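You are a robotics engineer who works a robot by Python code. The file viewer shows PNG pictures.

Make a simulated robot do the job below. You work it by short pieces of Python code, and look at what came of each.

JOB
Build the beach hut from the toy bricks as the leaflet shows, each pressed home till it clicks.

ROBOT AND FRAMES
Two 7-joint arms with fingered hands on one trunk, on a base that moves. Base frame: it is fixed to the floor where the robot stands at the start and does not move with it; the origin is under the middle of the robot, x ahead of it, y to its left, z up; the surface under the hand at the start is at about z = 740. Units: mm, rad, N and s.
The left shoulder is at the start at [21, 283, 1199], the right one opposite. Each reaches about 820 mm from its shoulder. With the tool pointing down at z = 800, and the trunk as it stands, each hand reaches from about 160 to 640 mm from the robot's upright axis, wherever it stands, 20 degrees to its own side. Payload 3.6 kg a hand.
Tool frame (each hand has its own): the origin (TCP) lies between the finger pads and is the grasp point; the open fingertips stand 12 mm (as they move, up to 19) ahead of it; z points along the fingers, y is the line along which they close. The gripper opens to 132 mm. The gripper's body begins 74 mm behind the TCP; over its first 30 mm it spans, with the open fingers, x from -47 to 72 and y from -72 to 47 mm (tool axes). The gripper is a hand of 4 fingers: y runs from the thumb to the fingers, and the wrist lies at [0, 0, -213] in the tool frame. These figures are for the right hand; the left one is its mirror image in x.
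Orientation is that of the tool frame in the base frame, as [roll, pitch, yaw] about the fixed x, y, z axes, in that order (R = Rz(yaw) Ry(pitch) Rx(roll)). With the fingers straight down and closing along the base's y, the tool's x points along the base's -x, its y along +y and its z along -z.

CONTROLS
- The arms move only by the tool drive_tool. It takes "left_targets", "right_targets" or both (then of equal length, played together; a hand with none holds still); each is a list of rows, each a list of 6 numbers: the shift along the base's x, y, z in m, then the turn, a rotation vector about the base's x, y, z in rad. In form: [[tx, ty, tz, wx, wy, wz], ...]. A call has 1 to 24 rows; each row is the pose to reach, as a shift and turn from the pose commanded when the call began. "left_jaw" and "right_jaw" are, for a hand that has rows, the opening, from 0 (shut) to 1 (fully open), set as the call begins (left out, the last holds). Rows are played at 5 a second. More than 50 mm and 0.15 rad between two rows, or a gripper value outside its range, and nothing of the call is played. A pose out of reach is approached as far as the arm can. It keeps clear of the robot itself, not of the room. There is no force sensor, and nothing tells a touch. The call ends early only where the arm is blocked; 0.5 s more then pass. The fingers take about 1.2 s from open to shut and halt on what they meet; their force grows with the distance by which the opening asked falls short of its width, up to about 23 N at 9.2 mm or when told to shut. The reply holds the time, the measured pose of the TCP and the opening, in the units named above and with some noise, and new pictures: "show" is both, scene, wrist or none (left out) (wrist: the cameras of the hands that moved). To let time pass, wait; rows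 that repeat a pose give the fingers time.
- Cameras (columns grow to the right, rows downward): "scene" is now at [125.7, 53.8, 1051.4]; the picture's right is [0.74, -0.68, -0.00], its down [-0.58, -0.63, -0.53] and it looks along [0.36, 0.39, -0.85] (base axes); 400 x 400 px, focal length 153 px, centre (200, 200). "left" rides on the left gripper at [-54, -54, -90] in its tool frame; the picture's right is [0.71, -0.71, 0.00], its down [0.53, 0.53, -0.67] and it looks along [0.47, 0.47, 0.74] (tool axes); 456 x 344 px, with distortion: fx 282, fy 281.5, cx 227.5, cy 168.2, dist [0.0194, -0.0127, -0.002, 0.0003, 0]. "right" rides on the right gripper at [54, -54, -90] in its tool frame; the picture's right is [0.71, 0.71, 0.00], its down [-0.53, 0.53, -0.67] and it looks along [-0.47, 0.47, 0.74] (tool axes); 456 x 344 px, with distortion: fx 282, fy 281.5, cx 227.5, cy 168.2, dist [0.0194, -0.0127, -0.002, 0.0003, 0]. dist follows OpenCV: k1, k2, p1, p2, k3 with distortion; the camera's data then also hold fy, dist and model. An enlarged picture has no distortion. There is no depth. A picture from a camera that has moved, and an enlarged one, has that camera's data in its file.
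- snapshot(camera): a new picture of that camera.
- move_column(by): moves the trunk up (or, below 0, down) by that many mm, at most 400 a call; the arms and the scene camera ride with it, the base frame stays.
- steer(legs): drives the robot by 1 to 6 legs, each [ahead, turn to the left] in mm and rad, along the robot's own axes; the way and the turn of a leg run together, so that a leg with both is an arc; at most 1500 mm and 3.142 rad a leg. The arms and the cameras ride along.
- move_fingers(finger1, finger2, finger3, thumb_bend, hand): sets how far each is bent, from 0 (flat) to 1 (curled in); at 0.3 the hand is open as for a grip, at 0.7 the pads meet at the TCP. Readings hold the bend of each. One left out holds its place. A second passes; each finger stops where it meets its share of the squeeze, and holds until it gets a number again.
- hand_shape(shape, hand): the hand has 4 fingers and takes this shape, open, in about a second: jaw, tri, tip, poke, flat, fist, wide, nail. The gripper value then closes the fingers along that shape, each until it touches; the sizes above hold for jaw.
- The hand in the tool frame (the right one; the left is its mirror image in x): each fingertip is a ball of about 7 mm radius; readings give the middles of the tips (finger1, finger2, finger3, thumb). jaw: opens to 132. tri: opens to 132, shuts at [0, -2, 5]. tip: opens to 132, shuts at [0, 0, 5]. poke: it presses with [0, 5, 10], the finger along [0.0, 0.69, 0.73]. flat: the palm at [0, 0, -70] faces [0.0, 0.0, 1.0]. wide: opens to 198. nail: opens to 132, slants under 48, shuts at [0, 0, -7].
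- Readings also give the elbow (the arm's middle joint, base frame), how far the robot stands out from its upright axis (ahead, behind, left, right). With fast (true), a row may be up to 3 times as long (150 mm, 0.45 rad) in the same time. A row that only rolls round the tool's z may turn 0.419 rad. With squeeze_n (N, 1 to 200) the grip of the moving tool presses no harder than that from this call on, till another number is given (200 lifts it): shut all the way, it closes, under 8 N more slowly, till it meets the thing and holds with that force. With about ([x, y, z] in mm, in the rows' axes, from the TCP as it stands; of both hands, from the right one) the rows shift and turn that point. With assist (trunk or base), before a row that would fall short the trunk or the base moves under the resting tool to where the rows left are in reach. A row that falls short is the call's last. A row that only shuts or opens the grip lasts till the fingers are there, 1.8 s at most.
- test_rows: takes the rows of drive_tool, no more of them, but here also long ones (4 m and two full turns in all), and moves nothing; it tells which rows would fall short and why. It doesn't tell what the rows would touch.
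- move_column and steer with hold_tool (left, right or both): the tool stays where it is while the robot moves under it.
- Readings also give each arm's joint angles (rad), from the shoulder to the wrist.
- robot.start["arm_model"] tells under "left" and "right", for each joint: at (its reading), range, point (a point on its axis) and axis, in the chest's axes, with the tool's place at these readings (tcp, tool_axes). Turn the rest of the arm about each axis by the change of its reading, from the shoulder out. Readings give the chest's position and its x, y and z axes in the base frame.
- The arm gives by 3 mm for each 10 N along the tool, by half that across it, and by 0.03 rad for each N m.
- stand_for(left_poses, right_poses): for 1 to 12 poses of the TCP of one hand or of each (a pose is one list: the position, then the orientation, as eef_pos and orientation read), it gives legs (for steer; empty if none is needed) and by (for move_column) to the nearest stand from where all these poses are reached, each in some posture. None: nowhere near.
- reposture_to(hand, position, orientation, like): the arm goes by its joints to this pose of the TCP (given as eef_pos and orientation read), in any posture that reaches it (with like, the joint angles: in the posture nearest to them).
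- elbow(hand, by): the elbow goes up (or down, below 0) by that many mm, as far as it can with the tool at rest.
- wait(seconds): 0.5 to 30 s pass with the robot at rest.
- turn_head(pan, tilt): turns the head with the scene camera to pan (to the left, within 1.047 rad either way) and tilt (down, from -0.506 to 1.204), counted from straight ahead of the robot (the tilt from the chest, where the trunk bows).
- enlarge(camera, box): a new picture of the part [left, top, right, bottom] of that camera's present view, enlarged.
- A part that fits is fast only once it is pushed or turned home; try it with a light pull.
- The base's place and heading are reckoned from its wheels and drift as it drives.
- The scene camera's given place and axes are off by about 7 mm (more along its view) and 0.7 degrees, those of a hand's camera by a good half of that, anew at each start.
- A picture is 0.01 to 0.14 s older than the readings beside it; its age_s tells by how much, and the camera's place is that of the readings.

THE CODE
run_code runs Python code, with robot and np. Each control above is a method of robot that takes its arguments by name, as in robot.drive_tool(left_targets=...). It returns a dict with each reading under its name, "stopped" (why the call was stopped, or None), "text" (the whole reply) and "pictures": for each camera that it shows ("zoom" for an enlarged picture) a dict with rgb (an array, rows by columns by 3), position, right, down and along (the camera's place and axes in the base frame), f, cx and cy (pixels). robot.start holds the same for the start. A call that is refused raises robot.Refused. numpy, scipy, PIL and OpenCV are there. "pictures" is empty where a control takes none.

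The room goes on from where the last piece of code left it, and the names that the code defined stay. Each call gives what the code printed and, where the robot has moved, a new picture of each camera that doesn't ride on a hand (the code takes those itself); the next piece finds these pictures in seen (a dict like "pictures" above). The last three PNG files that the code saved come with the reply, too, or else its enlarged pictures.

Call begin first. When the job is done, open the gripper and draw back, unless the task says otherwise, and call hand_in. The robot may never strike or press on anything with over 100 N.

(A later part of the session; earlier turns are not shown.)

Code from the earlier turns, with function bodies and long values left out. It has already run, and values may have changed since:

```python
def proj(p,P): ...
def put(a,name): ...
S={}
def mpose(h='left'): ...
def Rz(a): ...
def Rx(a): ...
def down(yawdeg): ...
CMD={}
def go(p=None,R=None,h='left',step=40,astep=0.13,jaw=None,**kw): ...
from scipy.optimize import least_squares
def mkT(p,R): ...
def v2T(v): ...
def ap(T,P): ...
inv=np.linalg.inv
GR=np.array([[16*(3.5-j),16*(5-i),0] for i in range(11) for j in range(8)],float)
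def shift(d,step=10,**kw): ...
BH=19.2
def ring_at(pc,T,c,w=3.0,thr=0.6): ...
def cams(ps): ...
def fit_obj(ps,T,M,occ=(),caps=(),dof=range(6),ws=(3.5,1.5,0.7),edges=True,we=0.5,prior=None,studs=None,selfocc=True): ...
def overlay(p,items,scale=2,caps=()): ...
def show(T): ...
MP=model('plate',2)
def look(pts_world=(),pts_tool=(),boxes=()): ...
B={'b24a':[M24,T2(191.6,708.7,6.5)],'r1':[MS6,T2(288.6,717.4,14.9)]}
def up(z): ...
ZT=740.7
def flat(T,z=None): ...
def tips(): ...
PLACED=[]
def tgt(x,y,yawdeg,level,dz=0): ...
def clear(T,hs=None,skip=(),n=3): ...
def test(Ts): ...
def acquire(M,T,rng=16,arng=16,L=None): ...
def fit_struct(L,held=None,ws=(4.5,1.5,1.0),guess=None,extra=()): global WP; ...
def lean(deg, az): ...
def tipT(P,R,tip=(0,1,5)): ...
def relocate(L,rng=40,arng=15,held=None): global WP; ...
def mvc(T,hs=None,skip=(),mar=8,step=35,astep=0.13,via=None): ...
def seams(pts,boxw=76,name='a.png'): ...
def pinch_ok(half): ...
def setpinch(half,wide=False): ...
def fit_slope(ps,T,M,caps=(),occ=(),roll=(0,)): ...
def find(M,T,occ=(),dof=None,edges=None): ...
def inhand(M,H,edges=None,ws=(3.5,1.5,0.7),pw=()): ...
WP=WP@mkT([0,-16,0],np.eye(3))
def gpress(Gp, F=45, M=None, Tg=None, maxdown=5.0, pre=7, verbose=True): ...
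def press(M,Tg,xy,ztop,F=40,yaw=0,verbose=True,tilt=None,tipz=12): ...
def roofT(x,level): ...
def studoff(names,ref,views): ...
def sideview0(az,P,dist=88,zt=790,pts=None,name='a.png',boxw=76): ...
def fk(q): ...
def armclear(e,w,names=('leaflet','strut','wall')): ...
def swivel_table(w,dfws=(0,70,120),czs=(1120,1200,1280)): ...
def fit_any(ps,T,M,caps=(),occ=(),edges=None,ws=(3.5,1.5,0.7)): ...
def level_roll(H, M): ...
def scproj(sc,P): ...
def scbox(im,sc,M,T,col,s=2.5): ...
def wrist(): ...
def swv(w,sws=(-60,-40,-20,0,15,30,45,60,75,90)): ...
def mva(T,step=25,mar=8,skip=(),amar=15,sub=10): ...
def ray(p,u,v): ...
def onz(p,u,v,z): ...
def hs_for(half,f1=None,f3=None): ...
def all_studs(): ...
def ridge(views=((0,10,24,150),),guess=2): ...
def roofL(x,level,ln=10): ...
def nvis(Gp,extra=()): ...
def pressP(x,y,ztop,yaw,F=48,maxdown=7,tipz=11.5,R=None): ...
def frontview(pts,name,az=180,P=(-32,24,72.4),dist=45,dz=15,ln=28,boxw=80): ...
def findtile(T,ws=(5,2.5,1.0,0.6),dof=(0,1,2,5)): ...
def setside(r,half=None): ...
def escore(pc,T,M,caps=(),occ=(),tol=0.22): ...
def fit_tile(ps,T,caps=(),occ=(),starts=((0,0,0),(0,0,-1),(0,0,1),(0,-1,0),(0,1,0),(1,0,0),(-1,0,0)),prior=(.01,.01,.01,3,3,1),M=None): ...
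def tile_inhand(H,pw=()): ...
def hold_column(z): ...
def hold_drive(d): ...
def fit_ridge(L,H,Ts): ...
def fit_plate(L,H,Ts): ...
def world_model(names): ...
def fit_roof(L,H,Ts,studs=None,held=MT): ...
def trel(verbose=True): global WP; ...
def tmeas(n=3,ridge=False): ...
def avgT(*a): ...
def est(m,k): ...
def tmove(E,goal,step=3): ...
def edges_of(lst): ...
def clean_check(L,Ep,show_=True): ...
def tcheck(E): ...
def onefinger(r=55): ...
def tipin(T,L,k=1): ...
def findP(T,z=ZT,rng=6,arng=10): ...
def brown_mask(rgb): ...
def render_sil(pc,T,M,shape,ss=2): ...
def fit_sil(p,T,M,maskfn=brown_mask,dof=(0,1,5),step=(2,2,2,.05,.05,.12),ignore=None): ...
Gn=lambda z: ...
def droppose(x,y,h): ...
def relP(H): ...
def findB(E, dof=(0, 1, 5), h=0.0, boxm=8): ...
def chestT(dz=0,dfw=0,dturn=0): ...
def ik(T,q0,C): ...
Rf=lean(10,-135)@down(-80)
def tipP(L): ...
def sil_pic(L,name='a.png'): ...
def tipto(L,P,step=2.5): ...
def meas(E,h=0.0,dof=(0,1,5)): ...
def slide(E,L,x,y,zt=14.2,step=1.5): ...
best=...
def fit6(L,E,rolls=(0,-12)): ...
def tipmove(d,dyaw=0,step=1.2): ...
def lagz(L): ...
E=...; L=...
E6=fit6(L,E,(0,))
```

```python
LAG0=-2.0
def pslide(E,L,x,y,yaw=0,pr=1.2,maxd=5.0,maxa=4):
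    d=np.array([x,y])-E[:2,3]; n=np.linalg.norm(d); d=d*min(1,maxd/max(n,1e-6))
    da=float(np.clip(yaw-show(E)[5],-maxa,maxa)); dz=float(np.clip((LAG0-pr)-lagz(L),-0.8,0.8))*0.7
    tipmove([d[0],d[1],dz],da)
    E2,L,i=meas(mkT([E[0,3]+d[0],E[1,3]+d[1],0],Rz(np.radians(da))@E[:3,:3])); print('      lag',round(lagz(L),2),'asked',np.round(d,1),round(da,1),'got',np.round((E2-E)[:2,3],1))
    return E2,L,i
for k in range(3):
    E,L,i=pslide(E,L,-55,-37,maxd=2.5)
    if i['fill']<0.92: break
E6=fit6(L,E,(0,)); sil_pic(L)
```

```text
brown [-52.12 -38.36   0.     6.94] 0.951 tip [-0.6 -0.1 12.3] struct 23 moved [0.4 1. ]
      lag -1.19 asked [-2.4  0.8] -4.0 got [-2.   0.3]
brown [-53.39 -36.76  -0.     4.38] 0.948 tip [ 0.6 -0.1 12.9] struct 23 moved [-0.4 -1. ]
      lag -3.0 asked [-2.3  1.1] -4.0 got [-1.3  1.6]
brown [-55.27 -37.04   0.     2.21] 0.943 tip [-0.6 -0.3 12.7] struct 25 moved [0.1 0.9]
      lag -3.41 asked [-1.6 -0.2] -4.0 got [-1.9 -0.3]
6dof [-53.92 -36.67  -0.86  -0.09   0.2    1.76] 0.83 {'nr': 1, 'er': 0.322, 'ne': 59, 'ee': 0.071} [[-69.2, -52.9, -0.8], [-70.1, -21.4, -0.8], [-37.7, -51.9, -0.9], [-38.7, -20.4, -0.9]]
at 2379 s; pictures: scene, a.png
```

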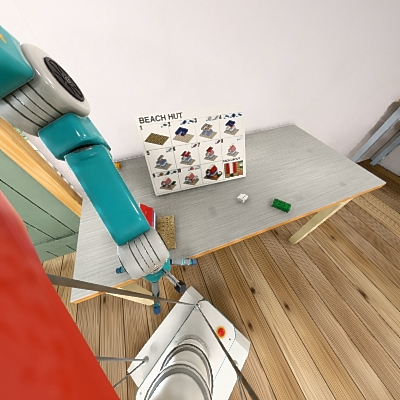

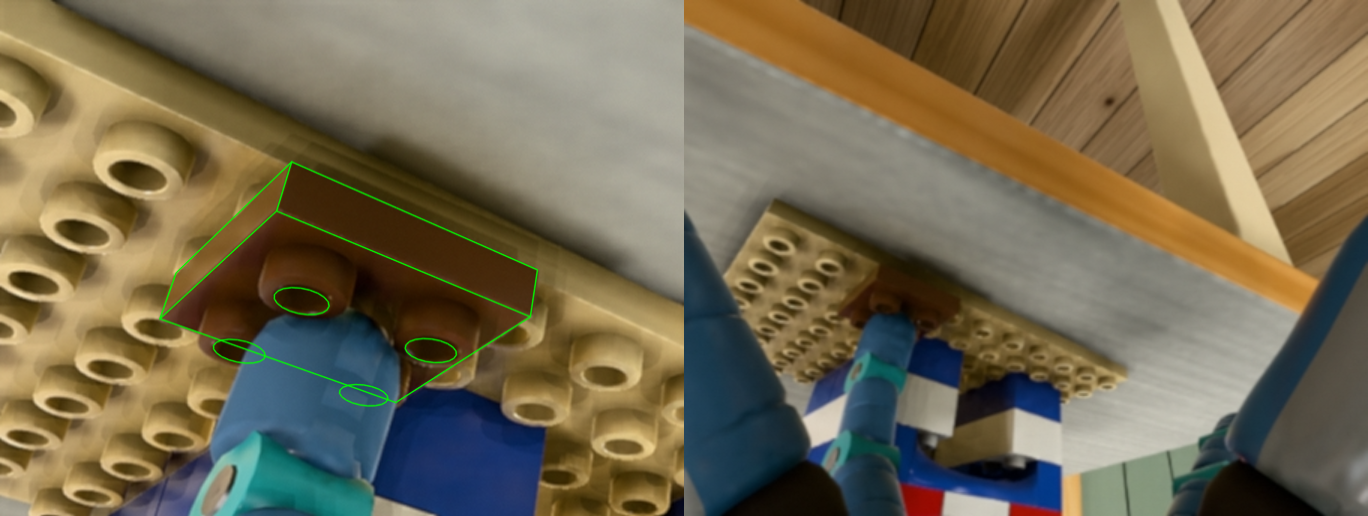

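```python
def pslide(E,L,x,y,maxd=4.0,turn=True):
    d=np.array([x,y])-E[:2,3]; n=np.linalg.norm(d); d=d*min(1,maxd/max(n,1e-6))
    yw=show(E)[5]; da=float(np.clip(-yw,-3,3)) if abs(yw)>4 and turn else 0
    dz=-0.8 if tipP(L)[2]>13.15 else (0.7 if lagz(L)<-4.8 else 0)
    tipmove([d[0],d[1],dz],da)
    E2,L,i=meas(mkT([E[0,3]+d[0],E[1,3]+d[1],0],E[:3,:3])); got=(E2-E)[:2,3]
    ok=i['fill']>0.91 and np.linalg.norm(got-d)<2.6 and abs(show(E2)[5]-yw)<5 and np.linalg.norm(tipP(L)[:2]-E2[:2,3])<2.5
    print('      lag',round(lagz(L),2),'dz',dz,'asked',np.round(d,1),da,'got',np.round(got,1),ok)
    return E2,L,ok
Wa=WP.copy()
for k in range(8):
    E,L,ok=pslide(E,L,-55,E[1,3]+12)
    if not ok: break
print(np.round((WP-Wa)[:2,3],1),S['left_joint angles']); E6=fit6(L,E,(0,-10)); sil_pic(L)
```

```text
brown [-54.28 -32.94   0.     3.02] 0.932 tip [-0.8  0.1 12.3] struct 27 moved [-0.6 -0.3]
      lag -3.51 dz 0 asked [0.1 4. ] 0 got [1.  4.1] True
brown [-54.81 -28.73  -0.     4.18] 0.948 tip [ 0.1 -0.5 12.2] struct 27 moved [-0.  -0.4]
      lag -2.56 dz 0 asked [-0.2  4. ] 0 got [-0.5  4.2] True
brown [-53.97 -24.69   0.     2.24] 0.936 tip [-1.3 -0.4 11.2] struct 24 moved [ 0.3 -0.7]
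      lag -2.9 dz 0 asked [-0.1  4. ] -3.0 got [0.8 4. ] True
brown [-55.57 -21.34  -0.     5.6 ] 0.941 tip [ 0.4  0.9 11. ] struct 23 moved [-0.2  0.9]
      lag -2.64 dz 0 asked [-0.3  4. ] 0 got [-1.6  3.4] True
brown [-54.95 -17.89   0.    10.52] 0.967 tip [-0.4  1.  11.8] struct 24 moved [ 0.  -0.2]
      lag -2.92 dz 0 asked [0.2 4. ] -3.0 got [0.6 3.4] True
brown [-56.54 -13.07   0.    11.41] 0.968 tip [-0.   0.6 12.1] struct 21 moved [ 0.  -0.8]
      lag -3.98 dz 0 asked [-0.  4.] -3.0 got [-1.6  4.8] True
brown [-54.96  -9.62   0.     9.93] 0.965 tip [-0.6  0.8 11.2] struct 23 moved [ 0.  -0.2]
      lag -3.56 dz 0 asked [0.5 4. ] -3.0 got [1.6 3.4] True
brown [-56.4   -4.19  -0.     5.51] 0.96 tip [ 0.2  0.  13.1] struct 18 moved [0.6 1.8]
      lag -2.11 dz 0 asked [-0.  4.] -3.0 got [-1.4  5.4] True
[0.2 0. ] [0.637, 0.614, -2.126, 1.745, -2.861, 1.082, -0.552]
6dof [-55.62  -4.38  -0.41  -0.67  -0.4    4.75] 0.93 {'nr': 2, 'er': 0.283, 'ne': 52, 'ee': 0.037} [[-70.0, -21.4, -0.3], [-72.6, 10.0, -0.7], [-38.6, -18.8, -0.1], [-41.2, 12.6, -0.5]]
at 2397 s; pictures: scene, a.png
```

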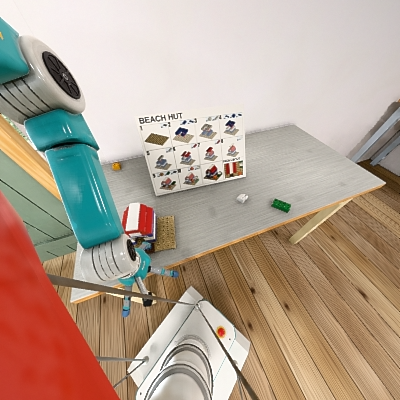

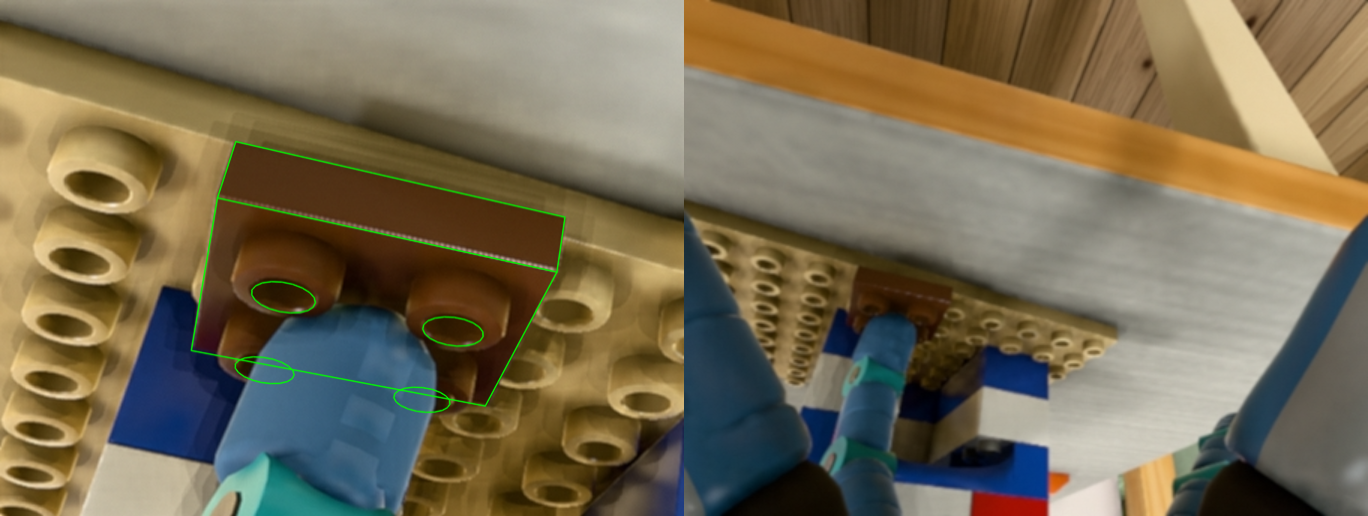

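```python
def reinsert(E,yw=-72,az=-125,ln=10):
    global Rf
    tipmove([0,0,9],step=2); Rf=lean(ln,az)@down(yw); t=np.array(S['left_fingertips'][1])
    mvc(WP@tipT([E[0,3],E[1,3],22],Rf,t),step=8,astep=0.08,mar=2)
    E,L,i=meas(E)
    for zt in(17.5,14.2):
        tipto(L,[E[0,3],E[1,3],zt]); E,L,i=meas(E)
    tipto(L,[E[0,3],E[1,3],11.6],step=1.5); E,L,i=meas(E); print('lag',round(lagz(L),2),S['left_joint angles'])
    return E,L
E,L=reinsert(E)
for k in range(3):
    E,L,ok=pslide(E,L,-54.5,E[1,3]+12,turn=False)
    if not ok: break
print(np.round((WP-Wa)[:2,3],1),S['left_joint angles']); E6=fit6(L,E,(0,-10)); sil_pic(L)
```

```text
brown [-56.66  -4.58  -0.     5.71] 0.97 tip [ 0.5  1.5 22.8] struct 24 moved [-1.5 -1.5]
brown [-56.64  -4.38   0.     6.02] 0.968 tip [-0.6  0.2 15.8] struct 23 moved [1.2 0.3]
brown [-55.63  -5.05   0.     9.19] 0.964 tip [-1.4  0.4 14.3] struct 21 moved [-0.6 -0. ]
brown [-53.92  -4.08   0.     1.86] 0.972 tip [-1.   0.1 11.5] struct 22 moved [ 0.7 -0.1]
lag -1.23 [0.571, 0.609, -1.866, 1.667, -2.637, 1.119, -0.281]
brown [-52.1   -1.45   0.    -2.87] 0.975 tip [-0.3  0.4 12. ] struct 20 moved [-0.5  0.8]
      lag 0.56 dz 0 asked [-0.2  4. ] 0 got [1.8 2.6] True
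brown [-54.99   2.35   0.    -3.25] 0.969 tip [-0.8  0.6 13.5] struct 18 moved [0.  1.1]
      lag -2.05 dz 0 asked [-0.8  3.9] 0 got [-2.9  3.8] True
brown [-54.75   4.36   0.    -5.03] 0.976 tip [-0.9  1.6 11. ] struct 19 moved [0.2 0.1]
      lag -1.58 dz -0.8 asked [0.2 4. ] 0 got [0.2 2. ] True
[-0.2  0.7] [0.557, 0.627, -1.874, 1.681, -2.663, 1.119, -0.267]
6dof [-53.32   6.1   -1.19   0.19  -0.42  -4.47] 0.63 {'nr': 2, 'er': 0.167, 'ne': 58, 'ee': 0.075} [[-70.2, -8.4, -1.4], [-67.8, 23.0, -1.3], [-38.8, -10.8, -1.1], [-36.4, 20.6, -1.0]]
at 2411 s; pictures: scene, a.png
```

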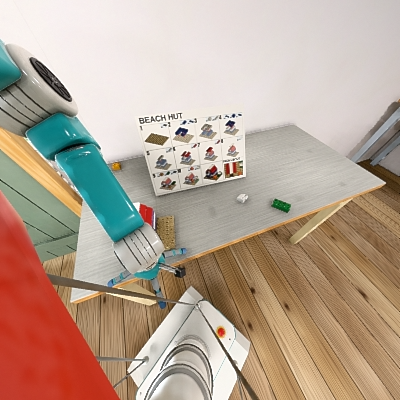

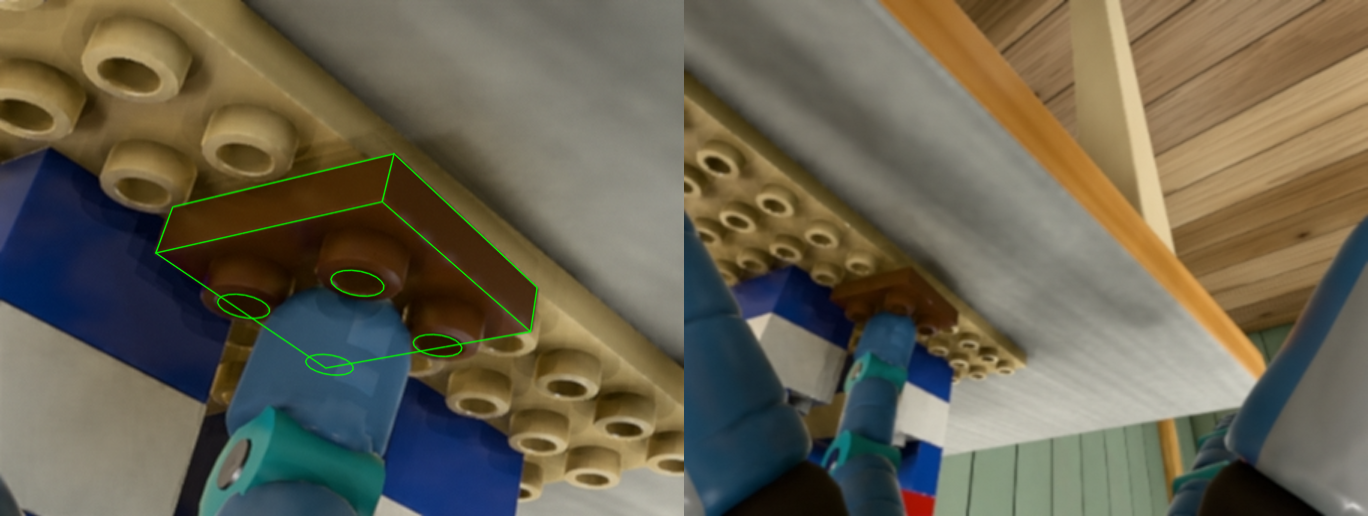

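```python
def pslide(E,L,x,y,maxd=4.0,da=0,dz=0):
    d=np.array([x,y])-E[:2,3]; n=np.linalg.norm(d); d=d*min(1,maxd/max(n,1e-6))
    yw=show(E)[5]; tipmove([d[0],d[1],dz],da)
    E2,L,i=meas(mkT([E[0,3]+d[0],E[1,3]+d[1],0],E[:3,:3])); got=(E2-E)[:2,3]
    E6=fit6(L,E2,(0,)); e=show(E6); tz=ap(inv(E6),tipP(L))
    ok=max(abs(e[3]),abs(e[4]))<4 and np.linalg.norm(got-d)<3.2 and np.linalg.norm(tz[:2])<3.5
    print('      lag',round(lagz(L),2),'tip in plate',np.round(tz,1),'asked',np.round(d,1),da,'got',np.round(got,1),ok)
    globals().update(E6=E6,tz=tz)
    return E2,L,ok
for k in range(6):
    if E[1,3]>22.5: break
    E,L,ok=pslide(E,L,-54.5,24,da=float(np.clip(-show(E)[5],-3,3)) if abs(show(E)[5])>2 else 0,dz=-0.6 if k==0 else (-0.7 if tz[2]>13.3 else 0))
    if not ok: break
print(np.round((WP-Wa)[:2,3],1),S['left_joint angles']); sil_pic(L)
```

```text
brown [-54.28   9.36   0.    -5.36] 0.963 tip [-0.3  0.6 11.3] struct 20 moved [ 0.3 -0.4]
6dof [-53.27  10.61  -1.08  -0.5   -0.18  -5.04] 0.72 {'nr': 1, 'er': 0.187, 'ne': 59, 'ee': 0.081} [[-70.3, -3.7, -1.0], [-67.6, 27.7, -1.3], [-39.0, -6.5, -0.9], [-36.2, 24.9, -1.2]]
      lag -0.89 tip in plate [-1.2 -0.8 12.3] asked [0.1 4. ] 3.0 got [0.5 5. ] True
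brown [-52.66  14.13   0.    -4.52] 0.966 tip [-1.3  0.8 11.9] struct 19 moved [-1.1  0.2]
6dof [-51.92  15.63  -1.01   0.39   0.92  -4.07] 0.57 {'nr': 1, 'er': 0.035, 'ne': 59, 'ee': 0.112} [[-68.8, 1.0, -0.9], [-66.5, 32.5, -0.7], [-37.3, -1.2, -1.4], [-35.1, 30.2, -1.2]]
      lag -0.44 tip in plate [-2.1 -0.8 12.9] asked [-0.1  4. ] 3.0 got [1.6 4.8] True
brown [-54.86  16.74  -0.    -4.03] 0.951 tip [-0.9  0.3 12.6] struct 16 moved [0.9 0.3]
6dof [-54.31  17.96  -0.86  -0.1    1.03  -3.26] 0.66 {'nr': 1, 'er': 0.164, 'ne': 59, 'ee': 0.107} [[-70.9, 3.1, -0.5], [-69.1, 34.6, -0.6], [-39.5, 1.3, -1.1], [-37.7, 32.8, -1.2]]
      lag -0.74 tip in plate [-1.6 -1.  13.5] asked [-0.7  3.9] 3.0 got [-2.2  2.6] True
brown [-52.38  21.8   -0.    -6.51] 0.944 tip [-0.2  1.3 12.1] struct 17 moved [1.1 0.1]
6dof [-51.55  23.81  -1.03   0.47   0.46  -5.79] 0.57 {'nr': 1, 'er': 0.063, 'ne': 59, 'ee': 0.118} [[-68.8, 9.7, -1.0], [-65.6, 41.1, -0.8], [-37.5, 6.5, -1.3], [-34.3, 37.9, -1.0]]
      lag -0.8 tip in plate [-1.1 -0.7 13.2] asked [0.2 4. ] 3.0 got [2.5 5.1] True
brown [-55.39  23.35   0.    -7.82] 0.909 tip [-1.2  1.3 12.7] struct 16 moved [-1.4  0. ]
6dof [-54.33  25.51  -1.04   0.64  -0.4   -6.54] 0.5 {'nr': 0, 'er': None, 'ne': 58, 'ee': 0.103} [[-71.8, 11.7, -1.3], [-68.2, 42.9, -1.0], [-40.5, 8.1, -1.1], [-36.9, 39.4, -0.8]]
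      lag -0.36 tip in plate [-2.  -0.9 13.8] asked [-2.1  2.2] 3.0 got [-3.   1.5] True
[-0.5  0.8] [0.508, 0.66, -1.784, 1.665, -2.613, 1.105, -0.134]
at 2419 s; pictures: scene, a.png
```

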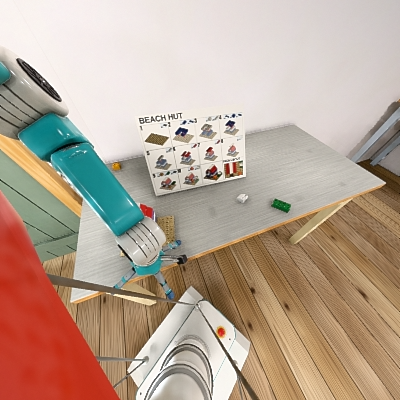

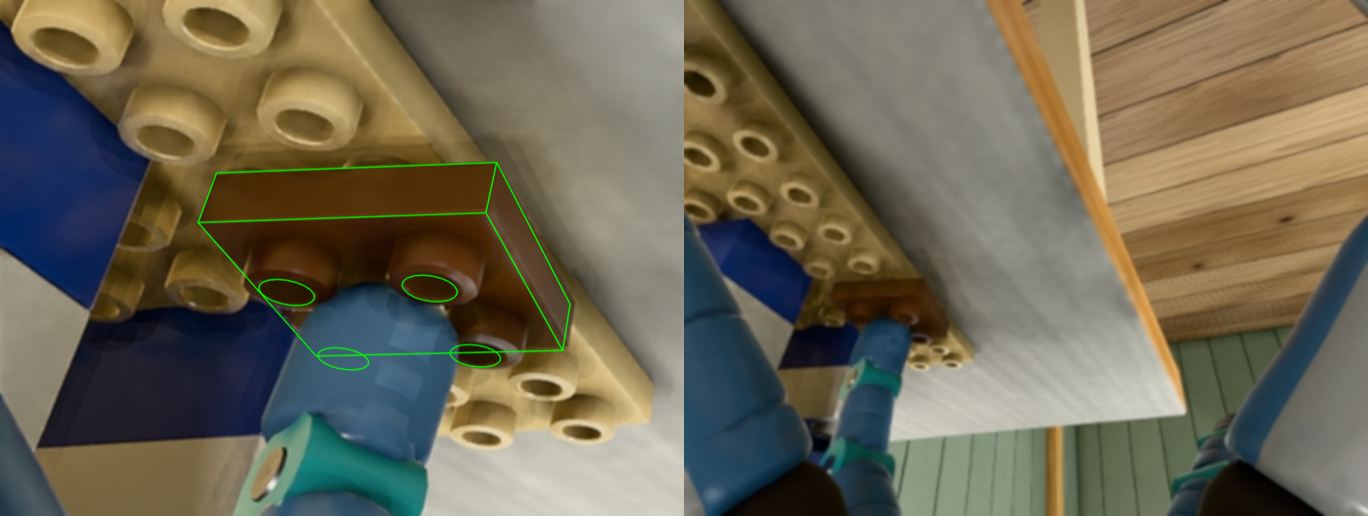

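```python
print(clear(mkT(*mpose()),None,['plate','table']))
tipmove([0.8,0.4,-1.6]); E,L,i=meas(E)
for (x,y,da) in[(-52.5,25.5,3),(-50,26,0),(-48,25.5,0)]:
    E,L,ok=pslide(E,L,x,y,da=da,dz=-0.7 if tz[2]>13.3 and da==0 else 0)
    if not ok: break
print(np.round((WP-Wa)[:2,3],1),S['left_joint angles']); sil_pic(L)
```

```text
[(13.7, 'arch', 'f2'), (16.7, 'w26c', 'f2'), (17.7, 'w26b', 'f2')]
brown [-55.59  23.5    0.    -6.7 ] 0.917 tip [-0.6 -0.1 12.5] struct 16 moved [0.6 0.1]
brown [-50.53  27.22   0.    -4.27] 0.904 tip [-1.7  0.  10.9] struct 16 moved [ 0.1 -0.2]
6dof [-50.41  27.99  -0.45  -0.17   0.19  -3.83] 0.44 {'nr': 0, 'er': None, 'ne': 59, 'ee': 0.152} [[-67.2, 13.3, -0.4], [-65.1, 44.8, -0.4], [-35.7, 11.2, -0.5], [-33.6, 42.7, -0.5]]
      lag -1.6 tip in plate [-1.8 -0.9 11.4] asked [3.1 2. ] 3 got [5.1 3.7] True
brown [-50.12  26.78   0.    -3.98] 0.906 tip [-0.7  0.3 12.3] struct 17 moved [0.3 0.1]
6dof [-50.03  27.96  -0.66  -0.01   0.14  -3.91] 0.59 {'nr': 0, 'er': None, 'ne': 58, 'ee': 0.085} [[-66.8, 13.3, -0.6], [-64.7, 44.7, -0.6], [-35.4, 11.2, -0.7], [-33.2, 42.6, -0.7]]
      lag -2.84 tip in plate [-0.8 -1.  12.9] asked [ 0.5 -1.2] 0 got [ 0.4 -0.4] True
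brown [-49.56  26.4    0.    -6.77] 0.892 tip [-1.   0.7 11.7] struct 18 moved [-0.5  0.6]
6dof [-47.38  28.16  -0.85   1.02  -5.4  -11.99] 0.52 {'nr': 0, 'er': None, 'ne': 56, 'ee': 0.106} [[-66.0, 16.0, -2.6], [-59.5, 46.8, -2.1], [-35.3, 9.5, 0.4], [-28.8, 40.3, 0.9]]
      lag -3.96 tip in plate [-1.7 -1.4 12.8] asked [ 2.1 -1.3] 0 got [ 0.6 -0.4] False
[-0.   1.4] [0.504, 0.672, -1.761, 1.655, -2.592, 1.107, -0.11]
at 2426 s; pictures: scene, a.png
```

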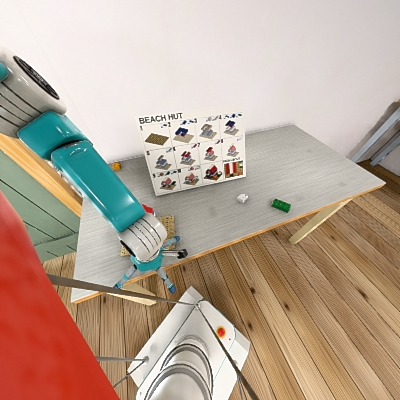

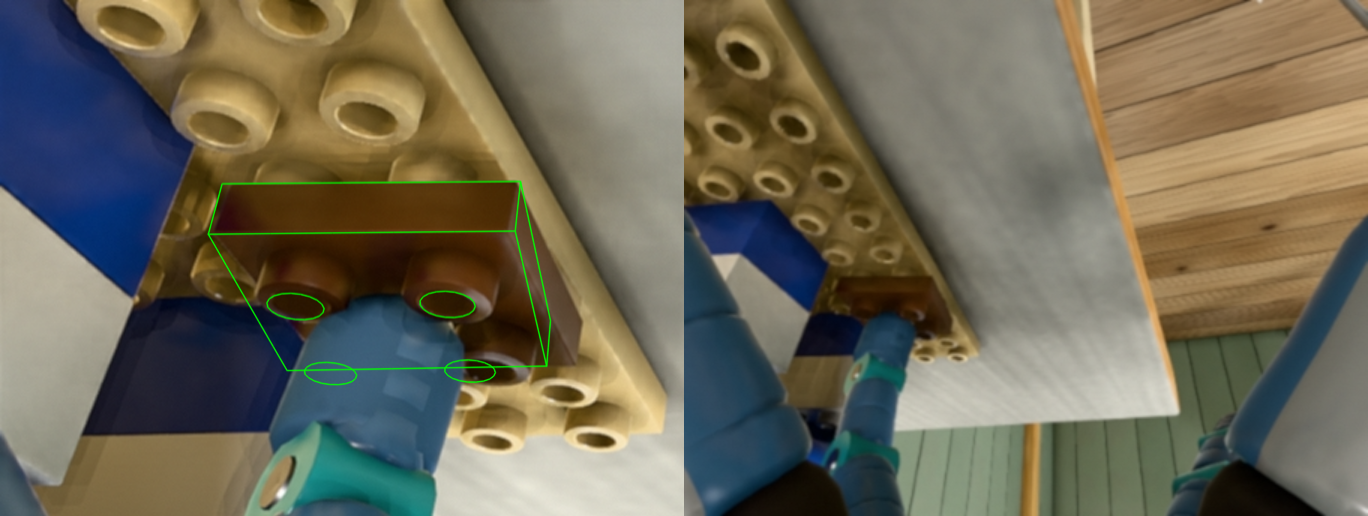

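```python
tipmove([-0.5,0,4],step=1.5); tipmove([-2,0,8],step=3)
Rf=lean(10,-130)@down(-82); t=np.array(S['left_fingertips'][1])
mvc(WP@tipT([-56,22,34],Rf,t),step=8,astep=0.08,mar=2)
def measS(E,h=0.0,verbose=True):
    E=flat(E,h); L=look([ap(WP@E,MP['V']+np.sign(MP['V']*[1,1,0])*10)])
    Ts,j=fit_struct(L,extra=[(MP,E)])
    Ts,j=fit_obj(L['ps'][1:],Ts,None,occ=[(m,Ts@t_) for n,m,t_ in PLACED]+[(MP,Ts@E)],caps=L['caps'],studs=GR,edges=False,ws=(1.2,0.8),prior=[.003,.003,.003,30,30,3]); L['Ts']=Ts
    Tc,i=fit_obj(L['ps'][1:],Ts@E,MP,caps=L['caps'],edges=False,dof=[0,1,5],ws=(3,1.5,1.0))
    E1=inv(Ts)@Tc
    Tc,i2=fit_obj(L['ps'][1:],Tc,MP,caps=L['caps'],edges=True,ws=(1.0,0.6)); L['Tc']=Tc
    if verbose: print('studs',show(E1),i['nr'],i['er'],'| full',show(inv(Ts)@Tc),i2,'| plate',j['nr'])
    return E1,inv(Ts)@Tc,L
E1,E6,L=measS(mkT([-49.5,27,0],Rz(-0.04))); sil_pic(L)
```

```text
studs [-50.14  24.09   0.     0.     0.    -1.89] 4 0.044 | full [-47.81  25.36  -1.43   0.12  -0.36  -1.89] {'nr': 4, 'er': 0.194, 'ne': 61, 'ee': 0.087} | plate 7
at 2430 s; pictures: scene, a.png
```

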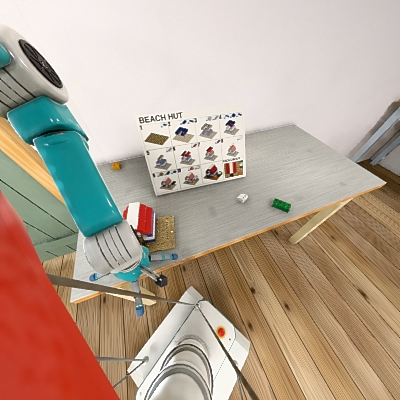

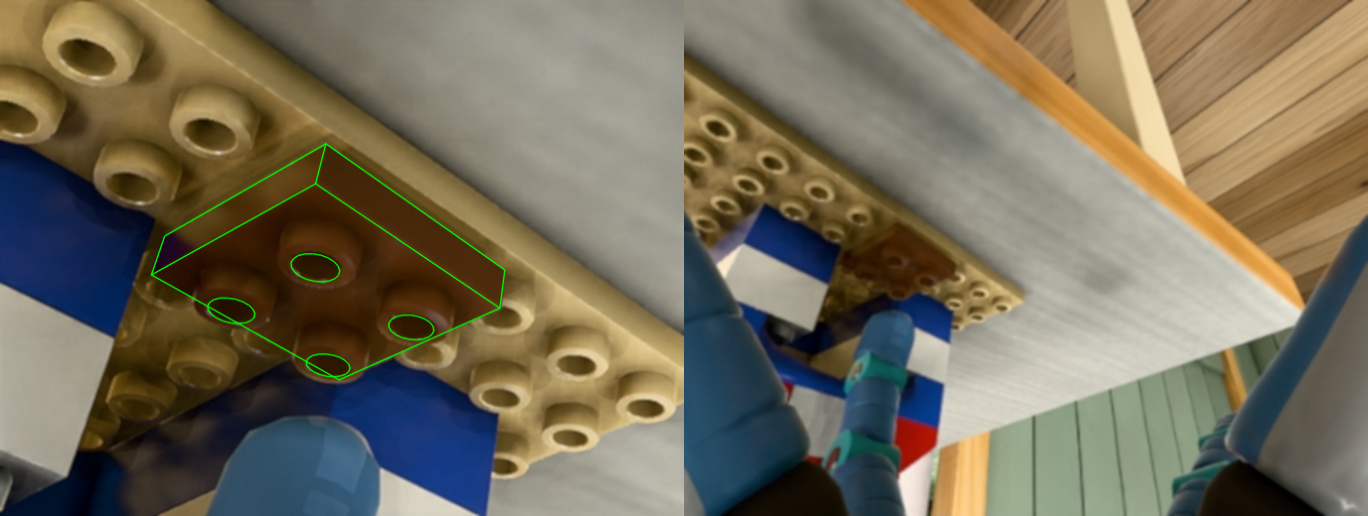

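```python
La=L
mvc(WP@mkT([-52,-10,125],down(-45)),via=[WP@mkT([-118,5,125],down(-70))],step=20,mar=4)
E1b,E6b,L=measS(mkT([-49,24.5,0],Rz(-0.03))); sil_pic(L)
def two_view(Ls,E0,M=MP,dof=(0,1,2,5)):
    obs=[]
    for L_ in Ls:
        pc=cams(L_['ps'][1:2])[0]
        for s in M['studs']:
            uv=ring_at(pc,L_['Tc'],s,1.2)
            if uv is not None: obs.append((pc,L_['Ts'],s,uv))
    def f(x):
        v=np.zeros(6); v[list(dof)]=x; E_=E0@v2T(v)
        return np.concatenate([(proj(pc,ap(Ts@E_,s))-uv)*ap(Ts@E_,s)[2]/pc['f'] for pc,Ts,s,uv in obs])
    r=least_squares(f,np.zeros(len(dof)),loss='soft_l1',f_scale=0.15); v=np.zeros(6); v[list(dof)]=r.x
    return E0@v2T(v),len(obs),round(float(np.sqrt(np.mean(r.fun**2))),3)
Et,n,er=two_view([La,L],mkT([-49,24.5,0],np.eye(3))); print(show(Et),n,er)
```

```text
studs [-49.67  24.13  -0.     0.     0.    -1.95] 4 0.034 | full [-49.42  25.72  -2.68   0.92  -0.81  -2.14] {'nr': 4, 'er': 0.072, 'ne': 60, 'ee': 0.045} | plate 4
[-49.67  24.34  -0.35   0.     0.    -1.93] 8 0.049
at 2433 s; pictures: scene, a.png
```

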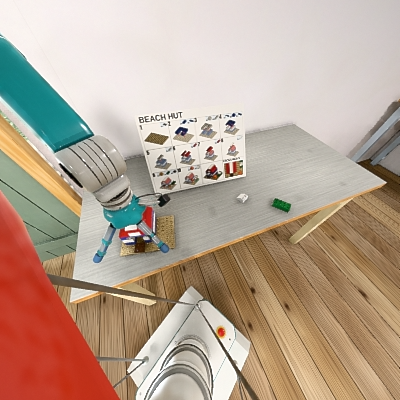

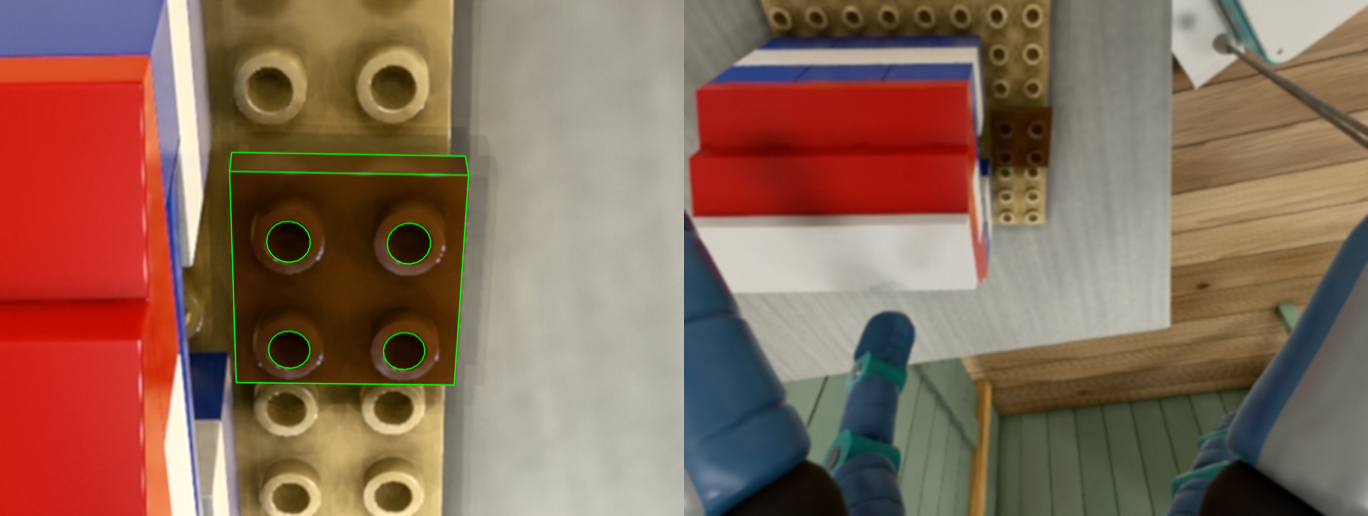

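```python
mvc(WP@tipT([-56,22,34],Rf,t),via=[WP@mkT([-118,5,125],down(-70))],step=20,mar=3)
E=flat(Et,0)
E,L,i=meas(E)
for zt in(21,16.5,14.0):
    tipto(L,[E[0,3]-0.3,E[1,3],zt]); E,L,i=meas(E)
tipto(L,[E[0,3]+0.6,E[1,3]-0.2,11.6],step=1.2); E,L,i=meas(E); E6=fit6(L,E,(0,)); print(round(lagz(L),2))
sil_pic(L)
```

```text
brown [-49.34  24.24   0.    -2.08] 0.969 tip [-7.7 -3.2 36.1] struct 22 moved [-0.4 -0.4]
brown [-49.3   24.35   0.    -1.8 ] 0.966 tip [-1.2 -1.1 19.7] struct 15 moved [-0.3 -0.1]
brown [-49.29  24.24   0.    -2.48] 0.964 tip [-0.2 -0.6 17. ] struct 17 moved [1.1 0.5]
brown [-48.06  24.72  -0.    -1.66] 0.962 tip [-0.6  0.6 13.6] struct 16 moved [-0.4  0.5]
brown [-48.34  23.51   0.     1.39] 0.959 tip [-0.6  0.5 12. ] struct 16 moved [-0.  -1.2]
6dof [-45.96  25.28  -1.75  -1.54  -0.37   0.06] 0.63 {'nr': 1, 'er': 0.202, 'ne': 59, 'ee': 0.089} [[-61.7, 9.5, -1.4], [-61.7, 41.0, -2.3], [-30.2, 9.5, -1.2], [-30.2, 41.0, -2.1]]
-1.46
at 2441 s; pictures: scene, a.png
```

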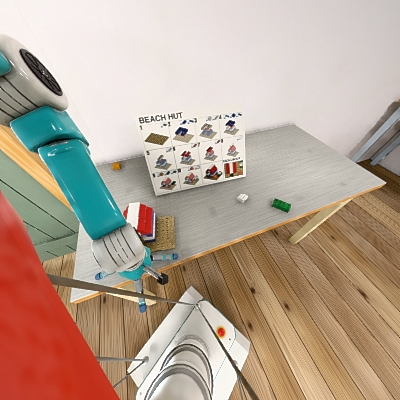

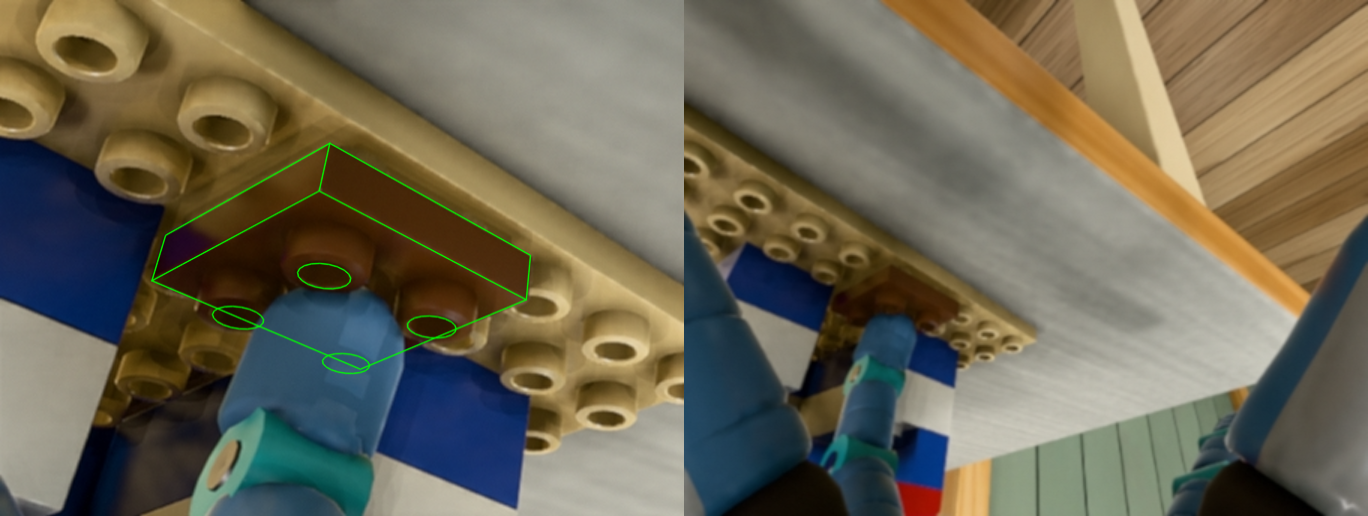

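```python
def measZ(z0):
    W0=WP.copy(); Eg=mkT([-48,24,z0],np.eye(3)); L=look([ap(WP@Eg,MP['V']+np.sign(MP['V']*[1,1,0])*8)])
    Ts,j=fit_struct(L,extra=[(MP,Eg)])
    Tc,i=fit_sil(L['ps'][1],Ts@Eg,MP,dof=(1,2,5)); L['Tc']=Tc; E_=inv(Ts)@Tc
    return E_,L,i,j
Wb=WP.copy(); Ez,L,i,j=measZ(-1); z_tip0=tipP(L)[2]; cz=0; print(show(Ez),np.round(tipP(L),1))
for k in range(9):
    corr=np.clip(np.array([-48.3,24.2])-tipP(L)[:2],-0.8,0.8)*0.5
    shift(WP[:3,:3]@np.r_[corr,0]+[0,0,-2.0],step=1); cz-=2
    Ez,L,i,j=measZ(Ez[2,3]); tq=tipP(L); F=(tq[2]-z_tip0-cz)/0.3
    print(k,'brown y,z,yaw',show(Ez)[[1,2,5]],i['fill'],'tip',np.round(tq,1),tips()[1],'F~',round(F),'plate',np.round((WP-Wb)[:2,3],1),j['nr'])
    if F>36 or np.linalg.norm((WP-Wb)[:2,3])>4 or abs(tips()[1][1]-64)>6 or np.linalg.norm(tq[:2]-[-48,24])>4: break
sil_pic(L,'b.png')
shift([0,0,-cz+1],step=2); tipmove([-1,0,8],step=3); tipmove([-6,-2,12],step=5)
E1,E6,L=measS(mkT([-48,24,0],np.eye(3)),h=Ez[2,3]); sil_pic(L)
```

```text
[-48.    23.91  -0.25  -0.     0.     1.32] [-47.5  24.1  12.7]
0 brown y,z,yaw [23.6  -0.51 -0.74] 0.957 tip [-48.5  23.9  10.3] [-0.2, 64.3, 6.2] F~ -1 plate [0.  0.5] 17
1 brown y,z,yaw [23.03 -0.37 -2.85] 0.943 tip [-47.9  24.2   9.7] [0.2, 64.9, 5.0] F~ 4 plate [-0.3  0.4] 15
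2 brown y,z,yaw [22.66 -0.44 -2.79] 0.933 tip [-46.9  23.6   8.5] [-0.5, 66.8, 4.2] F~ 6 plate [0.2 1.1] 13
3 brown y,z,yaw [22.7  -0.5  -2.47] 0.933 tip [-48.3  24.5   8.3] [0.6, 66.2, 5.1] F~ 12 plate [-0.5  0.8] 13
4 brown y,z,yaw [22.72 -0.66 -2.63] 0.93 tip [-47.2  24.4   8.2] [0.4, 66.7, 4.6] F~ 19 plate [0.6 0.3] 13
5 brown y,z,yaw [23.53 -3.07 -0.38] 0.956 tip [-47.8  24.    7.8] [0.0, 66.0, 4.2] F~ 24 plate [0.2 0.8] 14
6 brown y,z,yaw [23.5  -3.74  0.29] 0.956 tip [-48.   23.6   7.3] [-0.3, 67.7, 3.6] F~ 29 plate [-0.1  0.7] 16
7 brown y,z,yaw [23.49 -3.72  0.02] 0.955 tip [-47.   23.6   7.2] [-0.5, 70.0, 3.2] F~ 35 plate [-0.2  0.6] 16
8 brown y,z,yaw [23.55 -3.74  0.44] 0.955 tip [-47.6  23.7   7.4] [-0.2, 70.1, 2.9] F~ 43 plate [0.1 0.7] 16
WEAK structure fit {'nr': 0, 'er': None, 'ne': 0, 'ee': None}
studs [-48.    24.    -3.74   0.     0.     0.  ] 0 None | full [-47.09  24.56  -4.71   0.89   1.5    0.4 ] {'nr': 0, 'er': None, 'ne': 57, 'ee': 0.146} | plate 0
at 2461 s; pictures: scene, b.png, a.png
```

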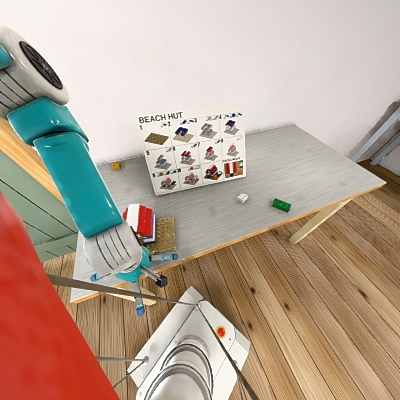

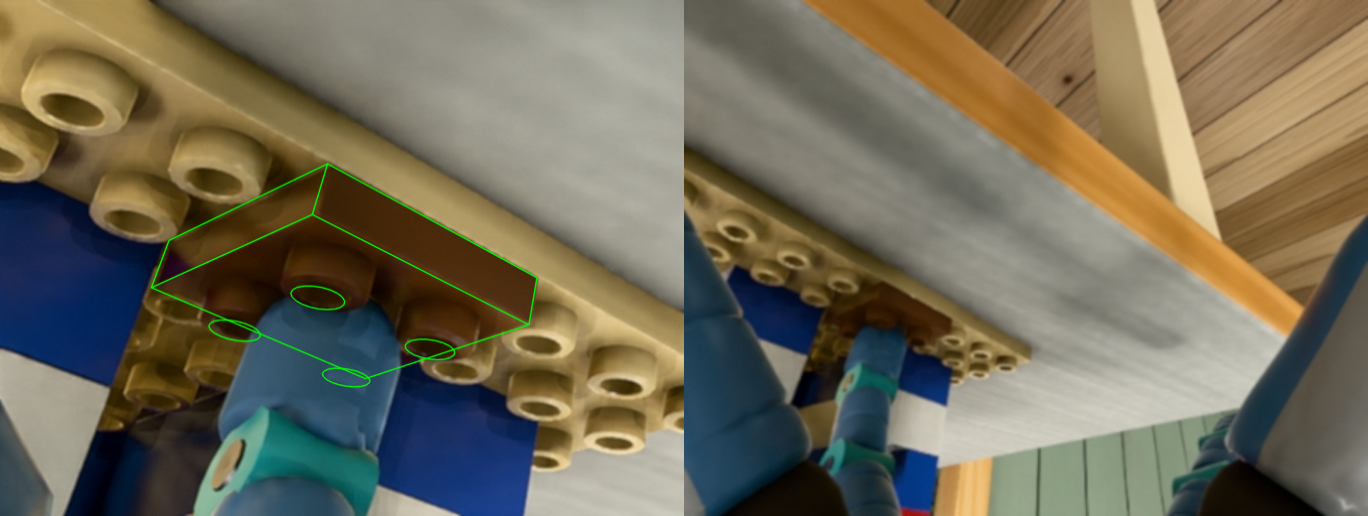

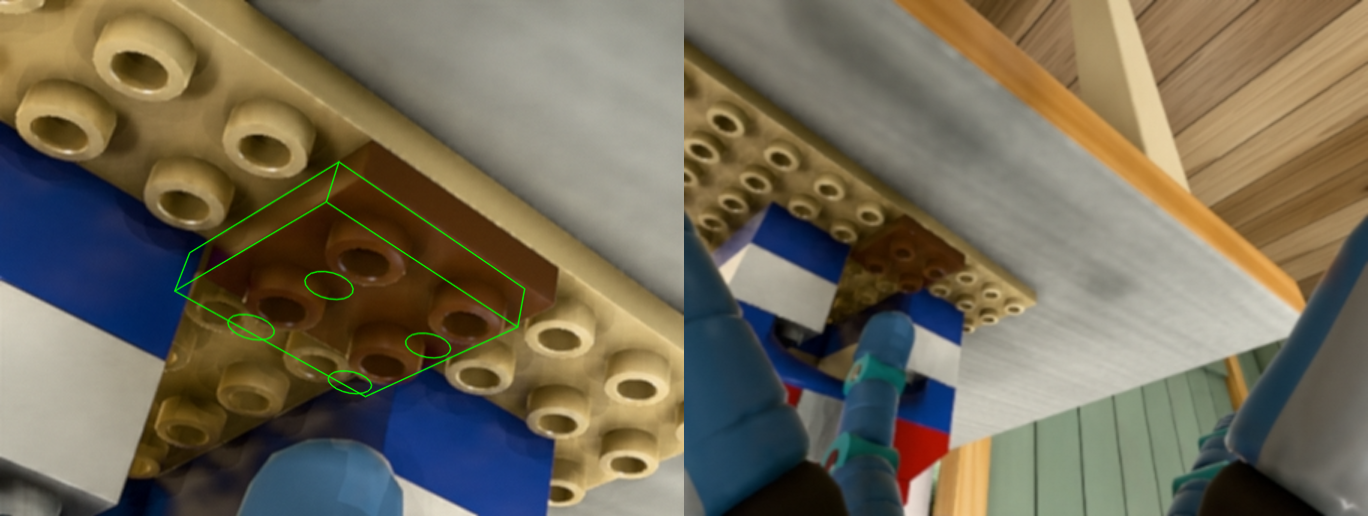

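```python
L=look(); relocate(L,rng=12,arng=4); print(show(WP))
E1,E6,L=measS(mkT([-48,24,0],np.eye(3)),h=-4.4)
PLACED.append(('brown',MP,tgt(-48,24,0,0)))
tipmove([-25,0,20],step=10)
setpinch(45,wide=True) if False else None
p=seams([[-64,10,-4.4],[-64,38,-4.4],[-48,8,-4.4]],60,'a.png')
```

```text
relocate [(11.6, -6.0, 0.0, 0.5), (4.8, -3.0, 12.0, -4.0), (4.8, 10.0, 0.0, 0.5)]
[266.68 540.06 750.95  -0.01   0.1   -0.92]
studs [-48.    23.98  -4.4    0.     0.    -0.26] 4 0.009 | full [-46.21  25.03  -5.67   0.02   0.28   0.1 ] {'nr': 4, 'er': 0.166, 'ne': 61, 'ee': 0.095} | plate 11
at 2464 s; pictures: scene, a.png
```

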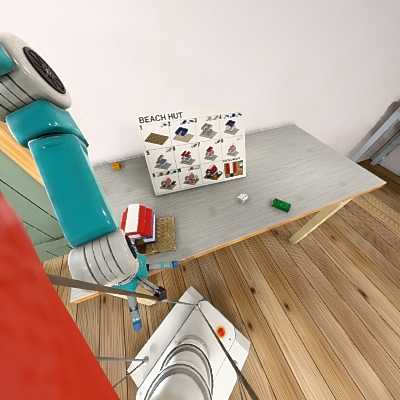

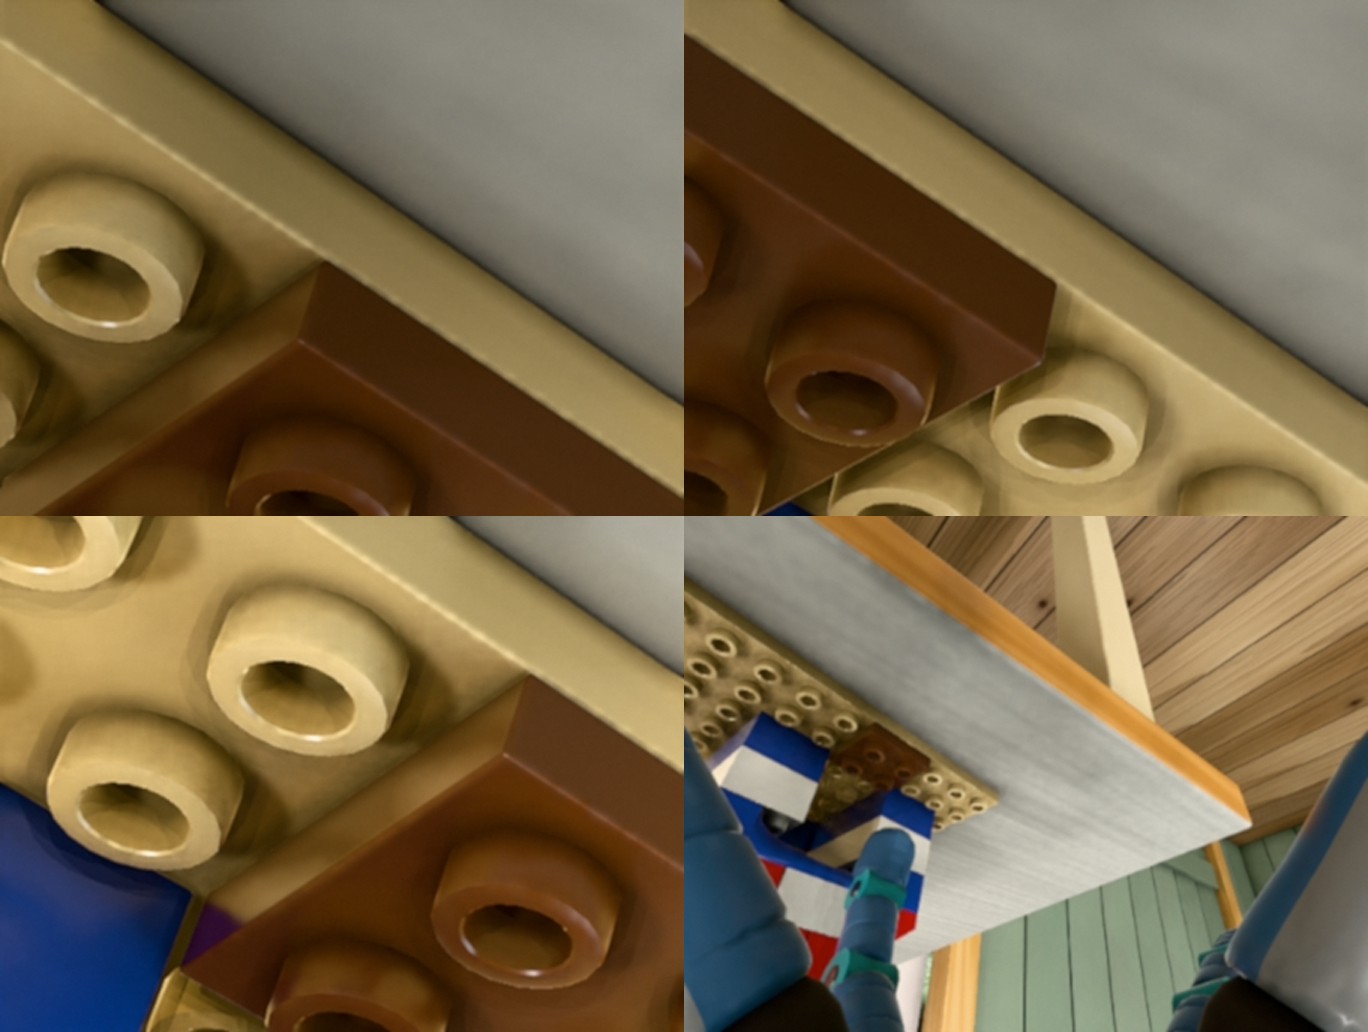

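```python
cur=mkT(*mpose()); Rf=lean(8,180)@down(-80)
mvc(mkT([170,590,915],down(-80)),via=[mkT([cur[0,3],cur[1,3],915],cur[:3,:3])],step=25)
mvc(mkT([430,670,915],down(-80)),step=35)
hold_column(1235)
onefinger(64); t=np.array(S['left_fingertips'][1])
M,T=B['yellow']; T=flat(T,ZT)
Tq=tipT(ap(T,[0,0,BH+6.5]),Rf,t); print(clear(Tq,None,['yellow']),test([up(50)@Tq,Tq]))
mva(up(40)@Tq,step=50,sub=25)
T,i,L=acquire(M,T,rng=10,arng=10); B['yellow'][1]=flat(T,ZT)
put(overlay(L['ps'][0],[(M,L['Tc'],(0,255,0))],2),'a.png')
```

```text
None [-130.0, 474.1, 1236.2] [432.1, 669.2, 918.0] [1.234, 2.016, -2.004, 2.1, -1.604, 0.775, -1.843]
[[-103.5, 0.4, -18.3], [0.5, 63.7, 4.6], [103.5, 0.1, -17.6], [-0.3, -104.4, -18.7]]
[(18.7, 'table', 'f2'), (32.9, 'foot', 'f1'), (46.5, 'wall', 'f2')] every row is in reach
[607.7, 702.6, 803.0] [0.864, 1.503, -1.89, 1.185, -0.997, 0.522, -2.513] [397.0, 748.0, 1235.3] [94, 179, 94]
acquire score 3.5/4 shift [-1. -4.] 0 [669.81 709.14 740.    -0.     0.     4.77] {'nr': 8, 'er': 0.068, 'ne': 0, 'ee': None}
at 2478 s; pictures: scene, a.png
```

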